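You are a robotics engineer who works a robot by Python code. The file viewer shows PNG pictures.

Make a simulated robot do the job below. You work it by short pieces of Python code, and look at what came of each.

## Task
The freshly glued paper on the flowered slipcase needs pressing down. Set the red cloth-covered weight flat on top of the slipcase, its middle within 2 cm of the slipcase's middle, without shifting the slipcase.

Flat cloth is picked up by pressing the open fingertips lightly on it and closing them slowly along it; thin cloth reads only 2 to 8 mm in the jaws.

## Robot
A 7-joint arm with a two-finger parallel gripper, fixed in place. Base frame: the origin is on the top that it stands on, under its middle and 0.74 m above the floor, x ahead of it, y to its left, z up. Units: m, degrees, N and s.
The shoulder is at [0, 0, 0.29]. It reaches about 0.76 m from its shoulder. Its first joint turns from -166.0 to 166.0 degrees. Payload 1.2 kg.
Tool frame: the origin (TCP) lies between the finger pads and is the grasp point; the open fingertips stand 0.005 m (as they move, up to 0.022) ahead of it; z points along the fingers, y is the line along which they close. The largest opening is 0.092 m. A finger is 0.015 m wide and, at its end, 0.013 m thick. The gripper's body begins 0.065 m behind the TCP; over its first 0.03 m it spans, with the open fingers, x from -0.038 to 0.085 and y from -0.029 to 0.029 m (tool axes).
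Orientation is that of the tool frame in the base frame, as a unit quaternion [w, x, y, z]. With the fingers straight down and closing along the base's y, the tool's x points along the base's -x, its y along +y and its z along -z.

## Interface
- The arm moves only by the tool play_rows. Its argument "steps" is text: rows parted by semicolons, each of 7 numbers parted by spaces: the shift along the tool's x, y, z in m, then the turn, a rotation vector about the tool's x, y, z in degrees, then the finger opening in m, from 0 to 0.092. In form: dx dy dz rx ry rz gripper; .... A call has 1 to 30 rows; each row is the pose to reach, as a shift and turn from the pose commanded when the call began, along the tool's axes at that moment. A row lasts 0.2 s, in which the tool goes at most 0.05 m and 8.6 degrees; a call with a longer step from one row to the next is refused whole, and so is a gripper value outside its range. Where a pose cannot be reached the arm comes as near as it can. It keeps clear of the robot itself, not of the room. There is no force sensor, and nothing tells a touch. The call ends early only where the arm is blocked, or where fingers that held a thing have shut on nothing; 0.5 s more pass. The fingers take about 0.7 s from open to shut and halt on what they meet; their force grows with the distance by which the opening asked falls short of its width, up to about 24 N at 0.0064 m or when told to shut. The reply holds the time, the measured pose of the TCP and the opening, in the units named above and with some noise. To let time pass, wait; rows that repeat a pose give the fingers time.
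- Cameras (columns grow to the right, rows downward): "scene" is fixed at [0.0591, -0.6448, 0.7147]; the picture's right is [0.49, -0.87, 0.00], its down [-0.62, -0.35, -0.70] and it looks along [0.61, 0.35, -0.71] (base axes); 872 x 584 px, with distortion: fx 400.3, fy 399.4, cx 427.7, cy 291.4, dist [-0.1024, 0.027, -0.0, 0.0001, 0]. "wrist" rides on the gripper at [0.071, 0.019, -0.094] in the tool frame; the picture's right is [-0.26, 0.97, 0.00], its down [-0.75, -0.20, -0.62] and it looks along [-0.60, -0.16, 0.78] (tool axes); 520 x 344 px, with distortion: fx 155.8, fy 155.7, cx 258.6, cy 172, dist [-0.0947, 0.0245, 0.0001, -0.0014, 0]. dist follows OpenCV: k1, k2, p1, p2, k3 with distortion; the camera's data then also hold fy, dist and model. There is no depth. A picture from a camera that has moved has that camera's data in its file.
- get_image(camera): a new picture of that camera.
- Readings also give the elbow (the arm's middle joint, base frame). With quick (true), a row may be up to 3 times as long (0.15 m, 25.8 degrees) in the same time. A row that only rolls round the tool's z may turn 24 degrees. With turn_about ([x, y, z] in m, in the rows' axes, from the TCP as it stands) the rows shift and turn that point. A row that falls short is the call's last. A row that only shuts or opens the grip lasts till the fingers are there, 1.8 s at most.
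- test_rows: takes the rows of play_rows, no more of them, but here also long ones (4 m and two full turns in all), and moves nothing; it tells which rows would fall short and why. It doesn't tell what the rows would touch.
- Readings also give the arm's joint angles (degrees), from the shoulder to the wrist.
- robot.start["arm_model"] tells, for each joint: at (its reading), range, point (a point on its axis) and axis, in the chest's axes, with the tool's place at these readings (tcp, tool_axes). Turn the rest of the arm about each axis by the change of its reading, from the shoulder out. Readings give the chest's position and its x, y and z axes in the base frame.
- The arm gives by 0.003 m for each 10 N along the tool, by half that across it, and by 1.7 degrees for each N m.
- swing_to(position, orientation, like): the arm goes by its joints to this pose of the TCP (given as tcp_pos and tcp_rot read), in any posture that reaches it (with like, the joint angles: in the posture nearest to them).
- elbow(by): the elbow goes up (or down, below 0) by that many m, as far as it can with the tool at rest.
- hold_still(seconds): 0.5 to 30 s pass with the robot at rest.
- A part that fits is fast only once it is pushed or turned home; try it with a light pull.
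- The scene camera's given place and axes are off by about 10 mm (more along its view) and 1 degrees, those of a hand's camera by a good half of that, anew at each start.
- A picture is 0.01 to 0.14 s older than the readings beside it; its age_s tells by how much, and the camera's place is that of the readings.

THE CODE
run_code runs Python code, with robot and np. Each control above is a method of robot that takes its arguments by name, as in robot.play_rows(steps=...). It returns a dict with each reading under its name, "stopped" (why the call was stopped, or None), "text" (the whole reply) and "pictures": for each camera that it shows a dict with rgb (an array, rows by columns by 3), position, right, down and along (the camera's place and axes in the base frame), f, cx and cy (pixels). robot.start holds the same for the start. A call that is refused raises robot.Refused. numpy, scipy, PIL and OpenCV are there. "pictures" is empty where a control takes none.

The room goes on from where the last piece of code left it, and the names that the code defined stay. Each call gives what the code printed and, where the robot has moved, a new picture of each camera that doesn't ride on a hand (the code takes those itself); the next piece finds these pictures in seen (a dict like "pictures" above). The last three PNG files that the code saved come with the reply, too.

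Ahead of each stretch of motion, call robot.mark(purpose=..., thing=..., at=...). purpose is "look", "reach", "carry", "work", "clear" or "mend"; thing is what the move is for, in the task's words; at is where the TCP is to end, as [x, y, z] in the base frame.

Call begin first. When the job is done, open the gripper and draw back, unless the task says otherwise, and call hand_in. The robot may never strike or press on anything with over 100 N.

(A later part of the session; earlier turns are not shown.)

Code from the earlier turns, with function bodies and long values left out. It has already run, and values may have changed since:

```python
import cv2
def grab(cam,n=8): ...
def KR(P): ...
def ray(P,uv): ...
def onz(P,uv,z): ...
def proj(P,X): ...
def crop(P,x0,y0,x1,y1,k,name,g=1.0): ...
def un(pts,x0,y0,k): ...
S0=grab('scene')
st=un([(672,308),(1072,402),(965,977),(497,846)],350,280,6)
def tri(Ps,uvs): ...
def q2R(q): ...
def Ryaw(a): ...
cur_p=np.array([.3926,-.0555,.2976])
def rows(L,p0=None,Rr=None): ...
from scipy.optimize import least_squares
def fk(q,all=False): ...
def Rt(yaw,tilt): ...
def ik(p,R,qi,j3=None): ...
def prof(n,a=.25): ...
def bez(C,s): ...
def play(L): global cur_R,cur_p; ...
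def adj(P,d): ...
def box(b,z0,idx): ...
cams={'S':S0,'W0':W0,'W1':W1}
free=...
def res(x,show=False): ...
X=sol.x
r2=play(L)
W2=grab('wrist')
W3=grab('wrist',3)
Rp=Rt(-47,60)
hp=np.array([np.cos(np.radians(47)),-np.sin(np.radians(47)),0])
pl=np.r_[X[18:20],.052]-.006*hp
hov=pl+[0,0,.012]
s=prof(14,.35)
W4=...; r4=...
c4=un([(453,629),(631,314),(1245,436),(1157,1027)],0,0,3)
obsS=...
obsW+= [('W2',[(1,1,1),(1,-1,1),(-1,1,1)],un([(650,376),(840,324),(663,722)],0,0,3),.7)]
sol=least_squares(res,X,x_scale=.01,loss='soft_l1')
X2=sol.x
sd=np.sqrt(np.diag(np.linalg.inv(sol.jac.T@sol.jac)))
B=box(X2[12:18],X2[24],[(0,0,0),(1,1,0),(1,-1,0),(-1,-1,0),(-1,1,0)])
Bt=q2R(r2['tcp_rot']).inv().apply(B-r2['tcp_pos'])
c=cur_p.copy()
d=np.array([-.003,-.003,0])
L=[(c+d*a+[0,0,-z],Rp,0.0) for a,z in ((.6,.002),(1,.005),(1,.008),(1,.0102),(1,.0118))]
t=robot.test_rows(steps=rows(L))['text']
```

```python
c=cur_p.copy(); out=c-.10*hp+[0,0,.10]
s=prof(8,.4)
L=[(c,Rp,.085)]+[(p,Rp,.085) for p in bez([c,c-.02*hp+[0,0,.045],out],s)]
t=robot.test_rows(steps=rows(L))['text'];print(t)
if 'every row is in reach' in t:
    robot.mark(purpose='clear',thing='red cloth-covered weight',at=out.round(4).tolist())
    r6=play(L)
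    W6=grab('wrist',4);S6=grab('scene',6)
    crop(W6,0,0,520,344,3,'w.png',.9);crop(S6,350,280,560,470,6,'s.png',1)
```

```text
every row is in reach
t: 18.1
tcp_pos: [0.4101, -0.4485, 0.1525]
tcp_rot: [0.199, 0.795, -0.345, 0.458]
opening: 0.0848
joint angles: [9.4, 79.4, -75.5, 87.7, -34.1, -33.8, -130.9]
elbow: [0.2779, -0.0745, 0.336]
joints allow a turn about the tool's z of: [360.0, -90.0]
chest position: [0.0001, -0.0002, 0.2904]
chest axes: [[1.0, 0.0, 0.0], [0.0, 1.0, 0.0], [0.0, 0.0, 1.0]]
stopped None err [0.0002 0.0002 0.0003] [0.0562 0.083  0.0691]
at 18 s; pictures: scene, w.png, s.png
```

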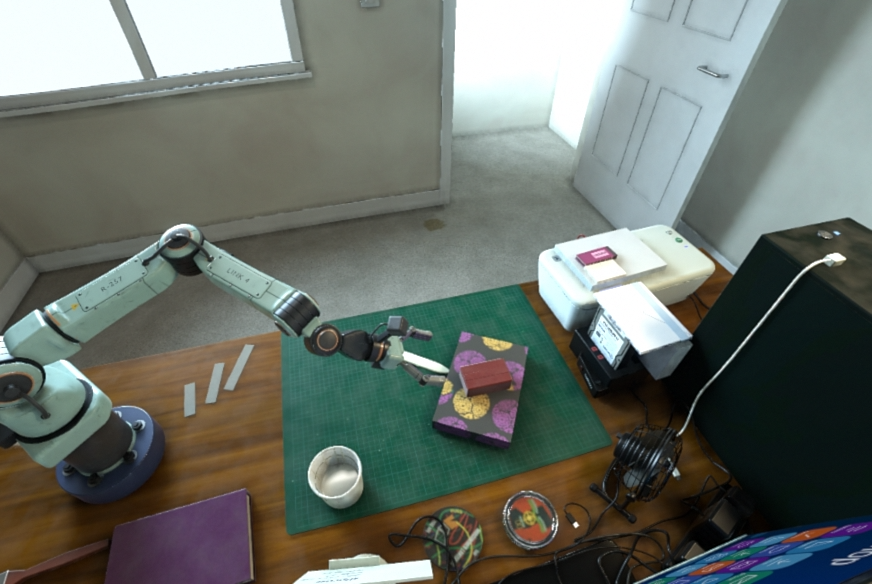

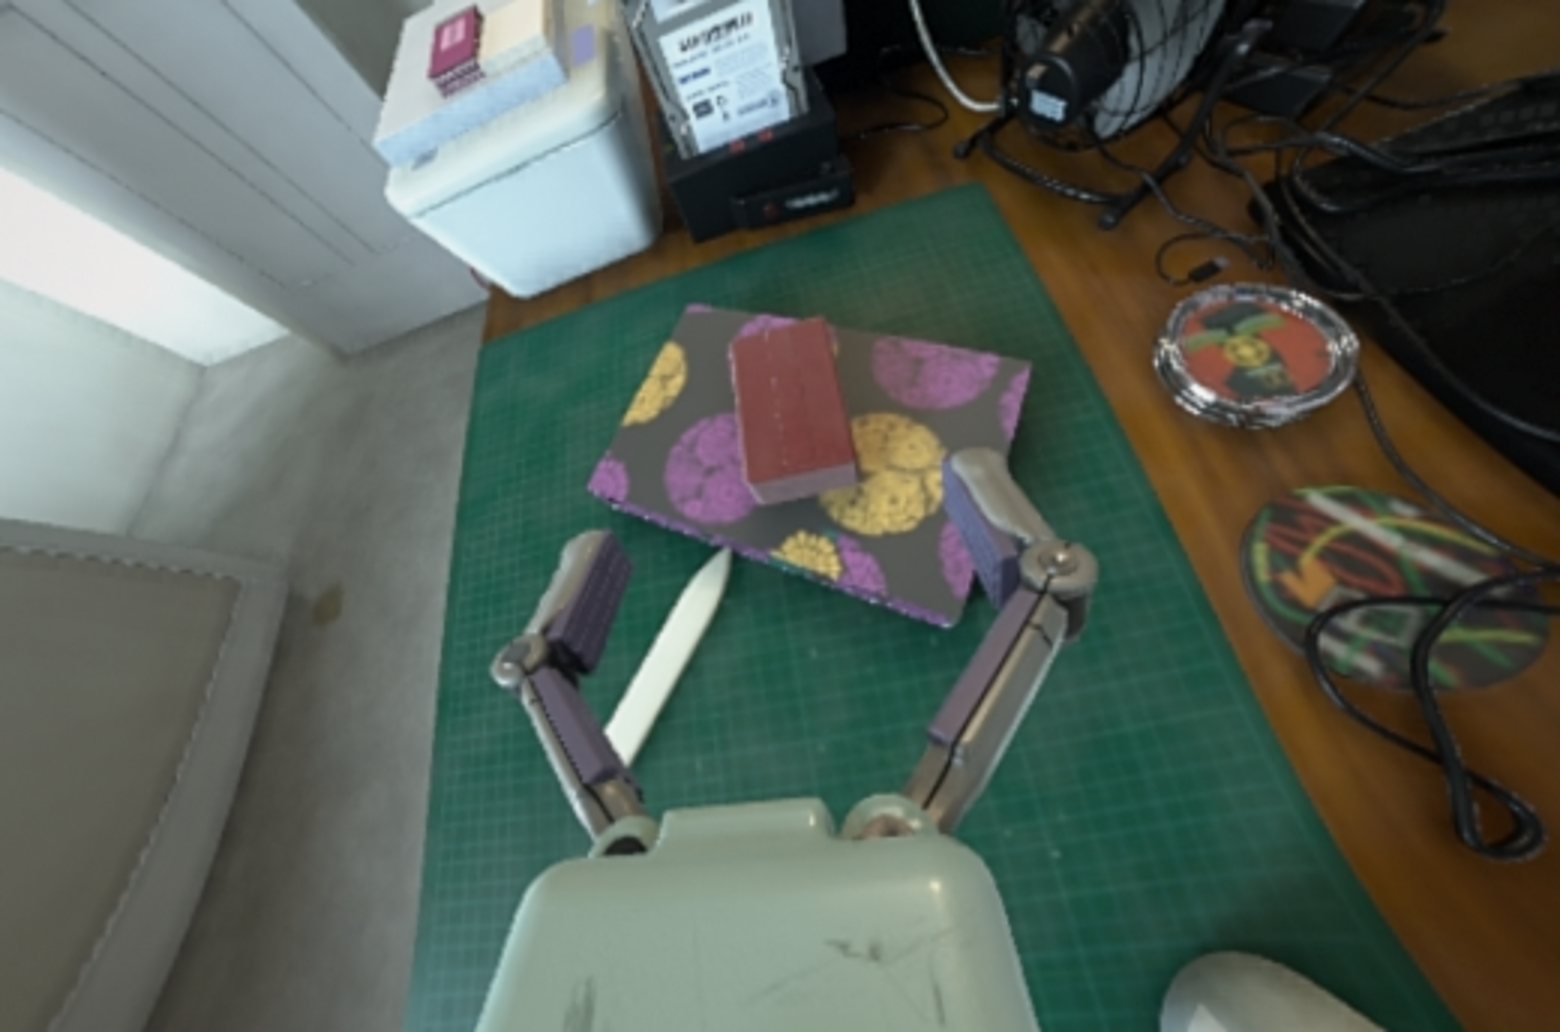

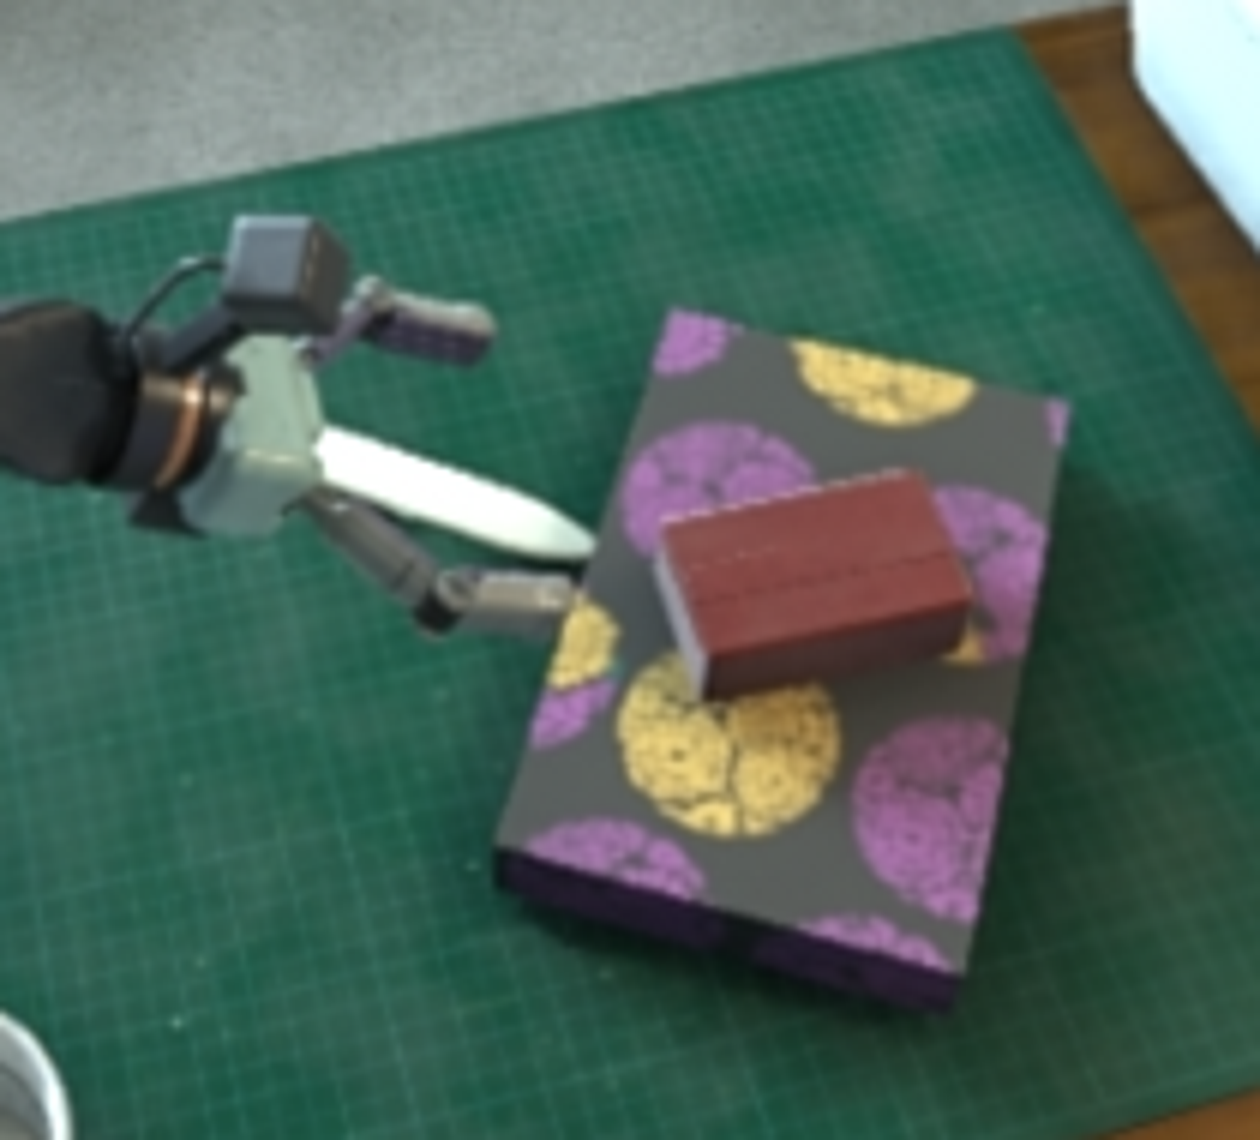

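```python
zt=X2[23]+X2[24]; A=adj(S6,X2[:6]); Bc=adj(W6,X2[6:12])
print('scene',onz(A,un([(661,521),(917,466),(973,596),(709,657)],350,280,6),zt+X2[17]).mean(0)-onz(A,st,zt).mean(0))
print('wrist',onz(Bc,un([(729,339),(824,315),(855,461),(748,488)],0,0,3),zt+X2[17]).mean(0)-onz(Bc,un([(586,487),(1032,361)],0,0,3),zt).mean(0))
for y0,y1,x0_,x1 in ((402,455,425,525),(325,352,452,535)):
    a,b=[cv2.cvtColor(P['rgb'],cv2.COLOR_RGB2GRAY)[y0:y1,x0_:x1].astype(np.float32) for P in (S0,S6)]
    print('slipcase shift px',cv2.findTransformECC(a,b,np.eye(2,3,dtype=np.float32),cv2.MOTION_TRANSLATION)[1][:,2])
```

```text
scene [-0.0006 -0.0007  0.0314]
wrist [-0.0022 -0.0008  0.0314]
slipcase shift px [-0.2341  0.1729]
slipcase shift px [-0.0307 -0.0137]
at 18 s; pictures: none, as the robot has not moved
```

Request:
hand_in()

```text
Handed in.
```

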